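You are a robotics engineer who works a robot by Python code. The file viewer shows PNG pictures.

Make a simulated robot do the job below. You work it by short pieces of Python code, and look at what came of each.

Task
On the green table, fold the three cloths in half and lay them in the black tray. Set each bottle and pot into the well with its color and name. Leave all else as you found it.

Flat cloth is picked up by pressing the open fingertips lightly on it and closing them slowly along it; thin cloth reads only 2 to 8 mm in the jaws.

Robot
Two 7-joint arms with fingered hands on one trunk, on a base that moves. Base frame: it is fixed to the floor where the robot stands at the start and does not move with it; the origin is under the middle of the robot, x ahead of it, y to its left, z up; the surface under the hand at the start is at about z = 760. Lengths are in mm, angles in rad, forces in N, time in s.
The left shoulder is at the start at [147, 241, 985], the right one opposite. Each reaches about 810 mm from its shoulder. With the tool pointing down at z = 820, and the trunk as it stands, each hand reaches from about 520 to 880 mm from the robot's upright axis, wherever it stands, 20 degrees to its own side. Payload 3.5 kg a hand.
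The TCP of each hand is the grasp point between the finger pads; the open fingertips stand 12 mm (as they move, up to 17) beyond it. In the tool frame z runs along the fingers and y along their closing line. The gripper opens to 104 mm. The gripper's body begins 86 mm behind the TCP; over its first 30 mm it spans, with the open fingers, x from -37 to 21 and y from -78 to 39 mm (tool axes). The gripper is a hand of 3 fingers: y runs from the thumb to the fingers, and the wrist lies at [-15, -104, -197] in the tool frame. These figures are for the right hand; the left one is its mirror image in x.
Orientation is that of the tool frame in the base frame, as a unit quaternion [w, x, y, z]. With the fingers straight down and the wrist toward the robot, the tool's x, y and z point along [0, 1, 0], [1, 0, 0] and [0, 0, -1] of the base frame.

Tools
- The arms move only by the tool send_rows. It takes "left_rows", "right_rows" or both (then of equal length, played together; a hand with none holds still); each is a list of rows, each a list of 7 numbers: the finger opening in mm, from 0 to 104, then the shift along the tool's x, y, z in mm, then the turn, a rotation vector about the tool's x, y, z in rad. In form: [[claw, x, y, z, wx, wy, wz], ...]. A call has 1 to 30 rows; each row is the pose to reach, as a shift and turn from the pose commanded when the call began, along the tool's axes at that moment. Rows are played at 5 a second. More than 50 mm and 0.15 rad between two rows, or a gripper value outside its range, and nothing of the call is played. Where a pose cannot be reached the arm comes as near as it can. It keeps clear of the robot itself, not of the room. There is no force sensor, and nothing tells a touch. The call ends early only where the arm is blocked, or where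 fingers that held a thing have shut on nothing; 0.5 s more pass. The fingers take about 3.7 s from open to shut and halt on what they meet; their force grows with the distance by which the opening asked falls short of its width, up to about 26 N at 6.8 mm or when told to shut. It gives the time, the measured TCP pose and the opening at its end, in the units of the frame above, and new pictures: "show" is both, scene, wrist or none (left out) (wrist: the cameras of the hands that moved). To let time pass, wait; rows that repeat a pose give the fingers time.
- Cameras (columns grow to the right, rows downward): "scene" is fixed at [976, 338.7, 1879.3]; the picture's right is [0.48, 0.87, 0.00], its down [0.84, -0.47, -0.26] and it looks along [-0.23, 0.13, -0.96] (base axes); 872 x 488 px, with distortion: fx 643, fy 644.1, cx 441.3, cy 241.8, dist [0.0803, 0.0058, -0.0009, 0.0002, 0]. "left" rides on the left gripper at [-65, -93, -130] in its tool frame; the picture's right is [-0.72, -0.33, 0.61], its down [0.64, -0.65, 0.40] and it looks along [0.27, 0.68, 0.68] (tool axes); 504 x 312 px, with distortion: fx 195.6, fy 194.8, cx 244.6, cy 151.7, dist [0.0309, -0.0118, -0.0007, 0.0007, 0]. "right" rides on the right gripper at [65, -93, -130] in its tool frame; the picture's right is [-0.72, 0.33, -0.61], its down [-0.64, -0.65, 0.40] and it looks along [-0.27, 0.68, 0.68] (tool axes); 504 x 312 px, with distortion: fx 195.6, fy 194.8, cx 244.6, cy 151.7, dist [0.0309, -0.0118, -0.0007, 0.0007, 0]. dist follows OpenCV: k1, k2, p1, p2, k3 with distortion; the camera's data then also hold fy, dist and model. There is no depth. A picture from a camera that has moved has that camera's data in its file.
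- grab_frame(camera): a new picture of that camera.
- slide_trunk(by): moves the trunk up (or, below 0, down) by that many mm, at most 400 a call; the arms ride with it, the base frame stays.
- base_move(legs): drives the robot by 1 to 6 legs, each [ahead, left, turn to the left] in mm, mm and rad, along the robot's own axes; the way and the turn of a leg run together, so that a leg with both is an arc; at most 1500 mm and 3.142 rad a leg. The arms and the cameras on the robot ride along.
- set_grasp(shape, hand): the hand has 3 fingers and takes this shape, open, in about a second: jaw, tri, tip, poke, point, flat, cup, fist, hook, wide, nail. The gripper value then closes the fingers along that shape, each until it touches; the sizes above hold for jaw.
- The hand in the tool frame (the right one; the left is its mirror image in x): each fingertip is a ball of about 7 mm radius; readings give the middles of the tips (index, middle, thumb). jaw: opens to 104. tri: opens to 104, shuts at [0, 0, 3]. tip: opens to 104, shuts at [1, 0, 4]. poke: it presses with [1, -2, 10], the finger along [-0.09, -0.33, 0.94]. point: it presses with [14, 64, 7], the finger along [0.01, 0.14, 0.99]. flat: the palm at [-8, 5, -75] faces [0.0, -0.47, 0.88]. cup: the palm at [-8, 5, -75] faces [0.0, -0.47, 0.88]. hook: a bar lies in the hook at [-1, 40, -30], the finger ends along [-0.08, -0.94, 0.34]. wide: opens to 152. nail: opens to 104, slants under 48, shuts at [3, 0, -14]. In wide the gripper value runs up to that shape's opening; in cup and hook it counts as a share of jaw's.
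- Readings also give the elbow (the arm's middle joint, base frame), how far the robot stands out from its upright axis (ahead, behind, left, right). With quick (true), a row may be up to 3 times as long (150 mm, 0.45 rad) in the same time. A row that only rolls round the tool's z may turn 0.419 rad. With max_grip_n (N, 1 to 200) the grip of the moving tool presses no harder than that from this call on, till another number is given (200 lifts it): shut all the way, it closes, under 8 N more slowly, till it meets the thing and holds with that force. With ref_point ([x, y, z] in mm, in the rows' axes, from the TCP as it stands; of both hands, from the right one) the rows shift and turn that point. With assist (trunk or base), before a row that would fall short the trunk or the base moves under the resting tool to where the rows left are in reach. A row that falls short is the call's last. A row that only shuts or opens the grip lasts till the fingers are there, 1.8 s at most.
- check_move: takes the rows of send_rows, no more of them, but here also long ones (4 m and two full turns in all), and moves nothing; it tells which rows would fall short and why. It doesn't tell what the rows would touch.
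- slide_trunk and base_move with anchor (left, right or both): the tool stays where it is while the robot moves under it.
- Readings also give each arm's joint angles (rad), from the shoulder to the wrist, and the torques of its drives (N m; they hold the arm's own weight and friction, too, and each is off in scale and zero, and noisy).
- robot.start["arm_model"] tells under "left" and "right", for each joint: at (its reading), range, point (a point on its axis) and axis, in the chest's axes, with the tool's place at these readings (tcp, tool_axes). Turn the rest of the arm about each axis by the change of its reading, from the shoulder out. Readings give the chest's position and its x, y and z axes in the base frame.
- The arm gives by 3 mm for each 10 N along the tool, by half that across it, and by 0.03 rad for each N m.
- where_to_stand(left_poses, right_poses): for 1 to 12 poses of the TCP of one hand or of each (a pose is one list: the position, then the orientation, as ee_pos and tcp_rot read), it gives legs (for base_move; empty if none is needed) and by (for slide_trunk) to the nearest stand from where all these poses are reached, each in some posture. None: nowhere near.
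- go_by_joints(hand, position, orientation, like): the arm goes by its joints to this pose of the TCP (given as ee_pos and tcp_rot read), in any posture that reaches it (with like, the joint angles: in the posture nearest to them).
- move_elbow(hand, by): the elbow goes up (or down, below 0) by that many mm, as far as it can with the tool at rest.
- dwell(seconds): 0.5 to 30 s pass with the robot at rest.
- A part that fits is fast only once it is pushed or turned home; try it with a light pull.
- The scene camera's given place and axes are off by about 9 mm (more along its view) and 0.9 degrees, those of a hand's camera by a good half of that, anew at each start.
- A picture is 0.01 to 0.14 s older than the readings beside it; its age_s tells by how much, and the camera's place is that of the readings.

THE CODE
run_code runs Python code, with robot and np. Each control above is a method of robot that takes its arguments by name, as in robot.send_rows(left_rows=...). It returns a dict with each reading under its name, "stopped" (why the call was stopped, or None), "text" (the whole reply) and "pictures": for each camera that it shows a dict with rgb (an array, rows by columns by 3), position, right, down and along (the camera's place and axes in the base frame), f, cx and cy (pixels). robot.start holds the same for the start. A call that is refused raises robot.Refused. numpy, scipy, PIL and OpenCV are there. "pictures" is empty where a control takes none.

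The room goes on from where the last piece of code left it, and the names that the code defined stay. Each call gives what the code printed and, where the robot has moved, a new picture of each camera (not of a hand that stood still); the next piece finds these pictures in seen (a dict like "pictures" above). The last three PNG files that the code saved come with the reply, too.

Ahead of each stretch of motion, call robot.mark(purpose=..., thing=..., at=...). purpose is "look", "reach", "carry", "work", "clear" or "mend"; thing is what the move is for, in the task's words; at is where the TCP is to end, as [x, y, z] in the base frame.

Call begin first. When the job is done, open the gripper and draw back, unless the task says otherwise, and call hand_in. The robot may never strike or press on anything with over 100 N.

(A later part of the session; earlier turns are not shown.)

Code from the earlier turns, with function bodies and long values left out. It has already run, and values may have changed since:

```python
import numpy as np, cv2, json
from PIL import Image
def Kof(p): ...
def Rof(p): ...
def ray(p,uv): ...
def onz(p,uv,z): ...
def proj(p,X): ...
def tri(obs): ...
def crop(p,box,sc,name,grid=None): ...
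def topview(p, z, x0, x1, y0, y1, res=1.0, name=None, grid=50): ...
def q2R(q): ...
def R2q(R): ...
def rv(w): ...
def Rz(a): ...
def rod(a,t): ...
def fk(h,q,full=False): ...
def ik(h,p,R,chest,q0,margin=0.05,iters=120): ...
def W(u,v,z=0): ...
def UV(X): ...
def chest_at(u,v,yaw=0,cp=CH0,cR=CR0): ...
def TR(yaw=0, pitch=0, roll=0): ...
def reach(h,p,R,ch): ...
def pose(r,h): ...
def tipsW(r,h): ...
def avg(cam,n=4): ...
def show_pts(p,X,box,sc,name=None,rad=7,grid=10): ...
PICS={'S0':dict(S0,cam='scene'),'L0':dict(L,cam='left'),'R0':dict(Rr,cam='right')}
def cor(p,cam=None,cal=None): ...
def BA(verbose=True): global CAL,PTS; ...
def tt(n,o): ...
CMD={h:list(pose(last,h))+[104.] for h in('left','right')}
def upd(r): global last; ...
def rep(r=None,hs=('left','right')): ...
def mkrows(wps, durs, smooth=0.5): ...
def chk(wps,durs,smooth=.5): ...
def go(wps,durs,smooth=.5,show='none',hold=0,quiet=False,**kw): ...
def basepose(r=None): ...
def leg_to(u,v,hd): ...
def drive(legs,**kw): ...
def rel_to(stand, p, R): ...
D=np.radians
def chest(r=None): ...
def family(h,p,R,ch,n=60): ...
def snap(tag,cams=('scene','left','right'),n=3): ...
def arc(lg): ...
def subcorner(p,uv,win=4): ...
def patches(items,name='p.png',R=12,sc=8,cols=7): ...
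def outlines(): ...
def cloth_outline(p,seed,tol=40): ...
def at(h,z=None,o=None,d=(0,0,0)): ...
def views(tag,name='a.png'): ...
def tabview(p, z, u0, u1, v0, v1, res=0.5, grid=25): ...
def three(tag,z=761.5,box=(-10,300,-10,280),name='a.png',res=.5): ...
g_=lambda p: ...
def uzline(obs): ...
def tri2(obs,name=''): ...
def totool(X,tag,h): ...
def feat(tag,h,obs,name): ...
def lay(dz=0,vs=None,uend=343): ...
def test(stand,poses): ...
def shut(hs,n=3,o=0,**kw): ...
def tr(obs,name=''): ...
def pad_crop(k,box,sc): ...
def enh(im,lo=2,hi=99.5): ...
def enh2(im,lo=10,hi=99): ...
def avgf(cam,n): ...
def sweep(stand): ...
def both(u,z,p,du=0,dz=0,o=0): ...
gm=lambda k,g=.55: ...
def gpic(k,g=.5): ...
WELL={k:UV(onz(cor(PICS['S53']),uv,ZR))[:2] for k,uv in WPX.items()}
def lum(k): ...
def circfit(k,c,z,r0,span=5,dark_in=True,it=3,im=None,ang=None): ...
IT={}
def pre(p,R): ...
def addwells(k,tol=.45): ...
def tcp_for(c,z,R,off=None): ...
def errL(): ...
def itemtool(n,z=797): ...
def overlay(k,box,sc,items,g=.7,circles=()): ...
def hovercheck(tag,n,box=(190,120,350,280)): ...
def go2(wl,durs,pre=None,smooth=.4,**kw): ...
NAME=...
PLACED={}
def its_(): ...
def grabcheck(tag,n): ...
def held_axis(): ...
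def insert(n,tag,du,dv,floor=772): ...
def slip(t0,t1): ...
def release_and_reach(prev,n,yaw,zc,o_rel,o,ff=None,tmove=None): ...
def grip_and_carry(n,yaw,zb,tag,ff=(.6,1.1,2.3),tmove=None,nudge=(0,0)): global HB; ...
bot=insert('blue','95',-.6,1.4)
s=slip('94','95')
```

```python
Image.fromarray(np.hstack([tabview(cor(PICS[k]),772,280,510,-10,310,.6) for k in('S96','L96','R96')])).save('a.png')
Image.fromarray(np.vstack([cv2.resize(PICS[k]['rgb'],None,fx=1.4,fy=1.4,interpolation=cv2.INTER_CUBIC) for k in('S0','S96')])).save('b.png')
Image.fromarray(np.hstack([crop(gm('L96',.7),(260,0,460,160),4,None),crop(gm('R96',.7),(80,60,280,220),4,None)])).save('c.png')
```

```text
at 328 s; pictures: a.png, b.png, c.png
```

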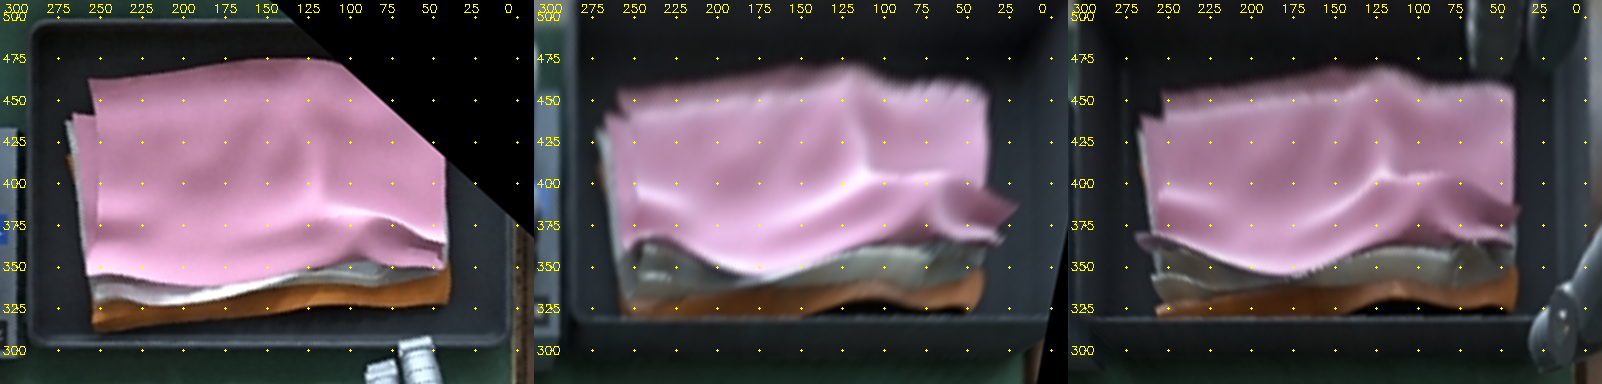

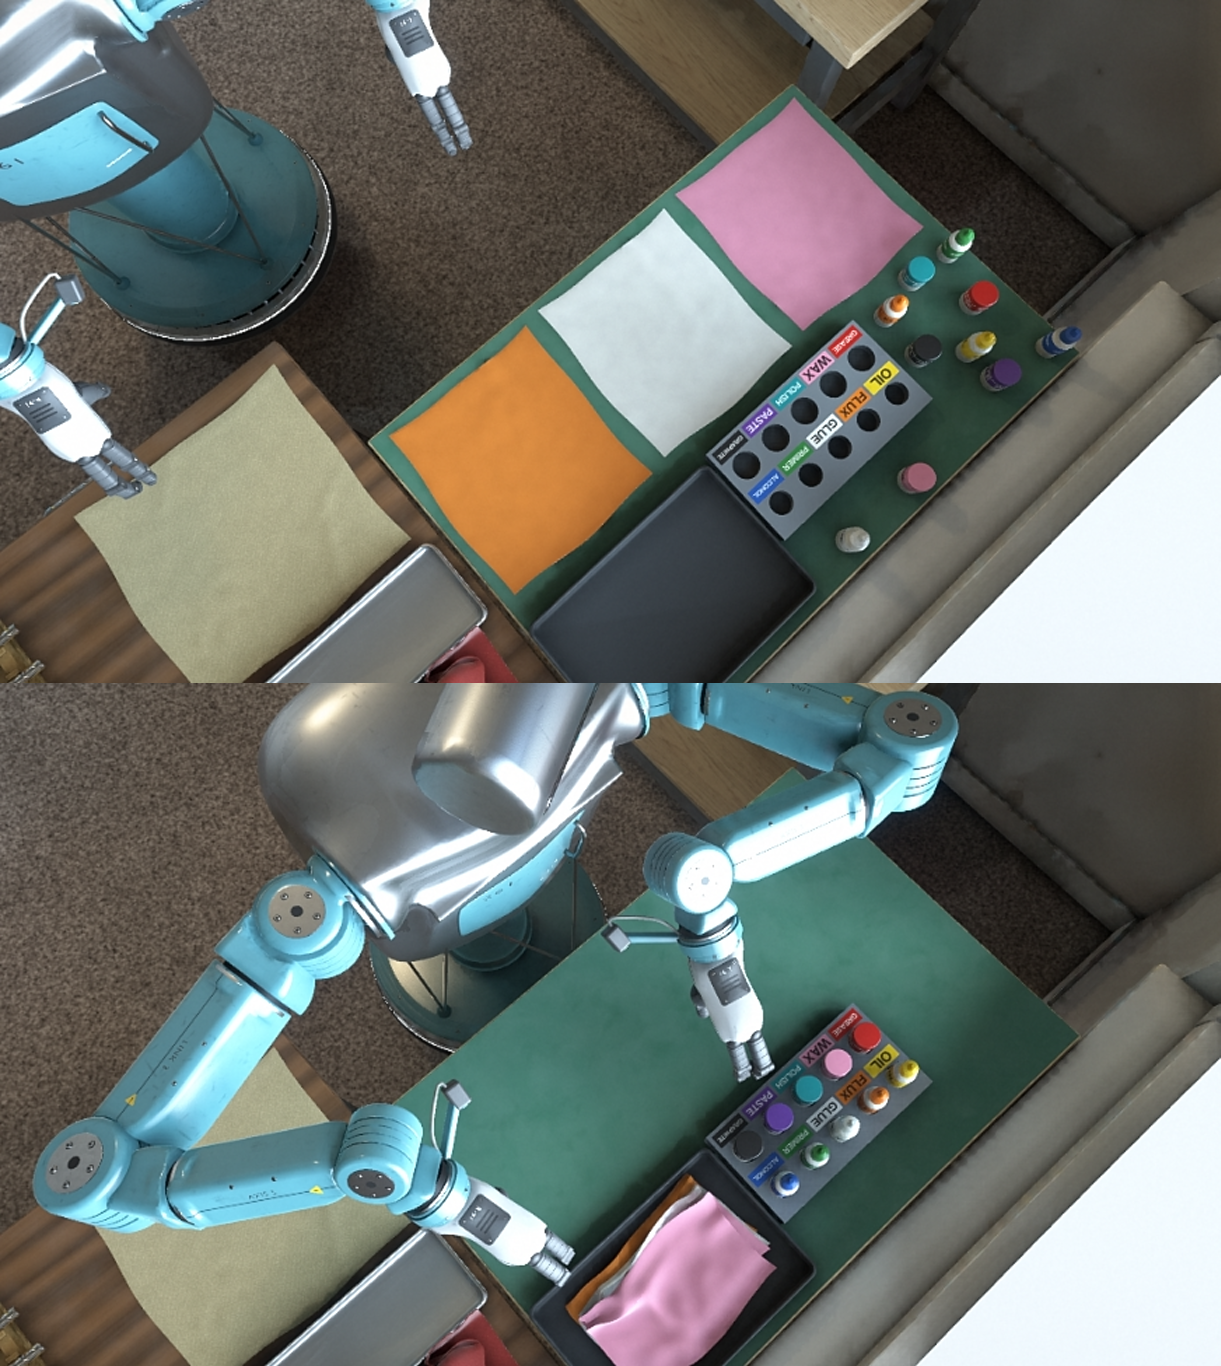

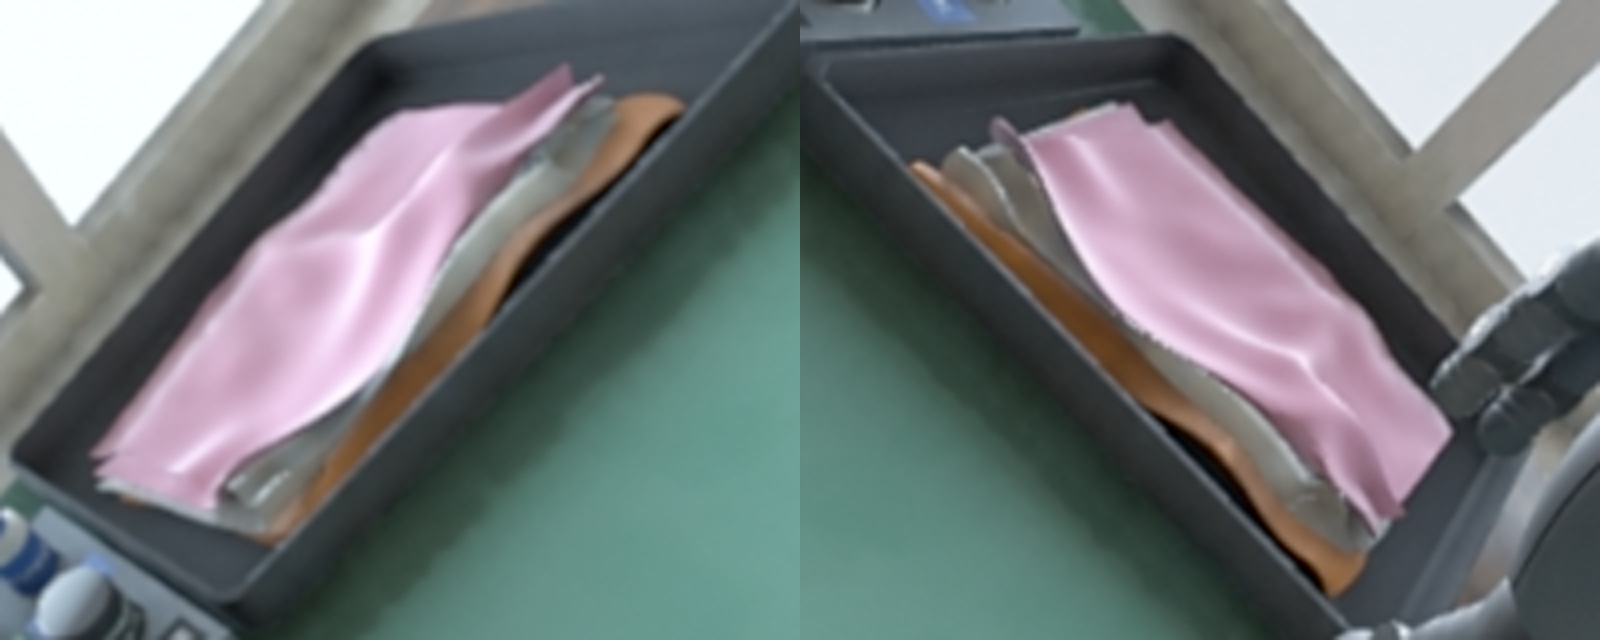

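Request:
hand_in()

```text
Handed in.
```

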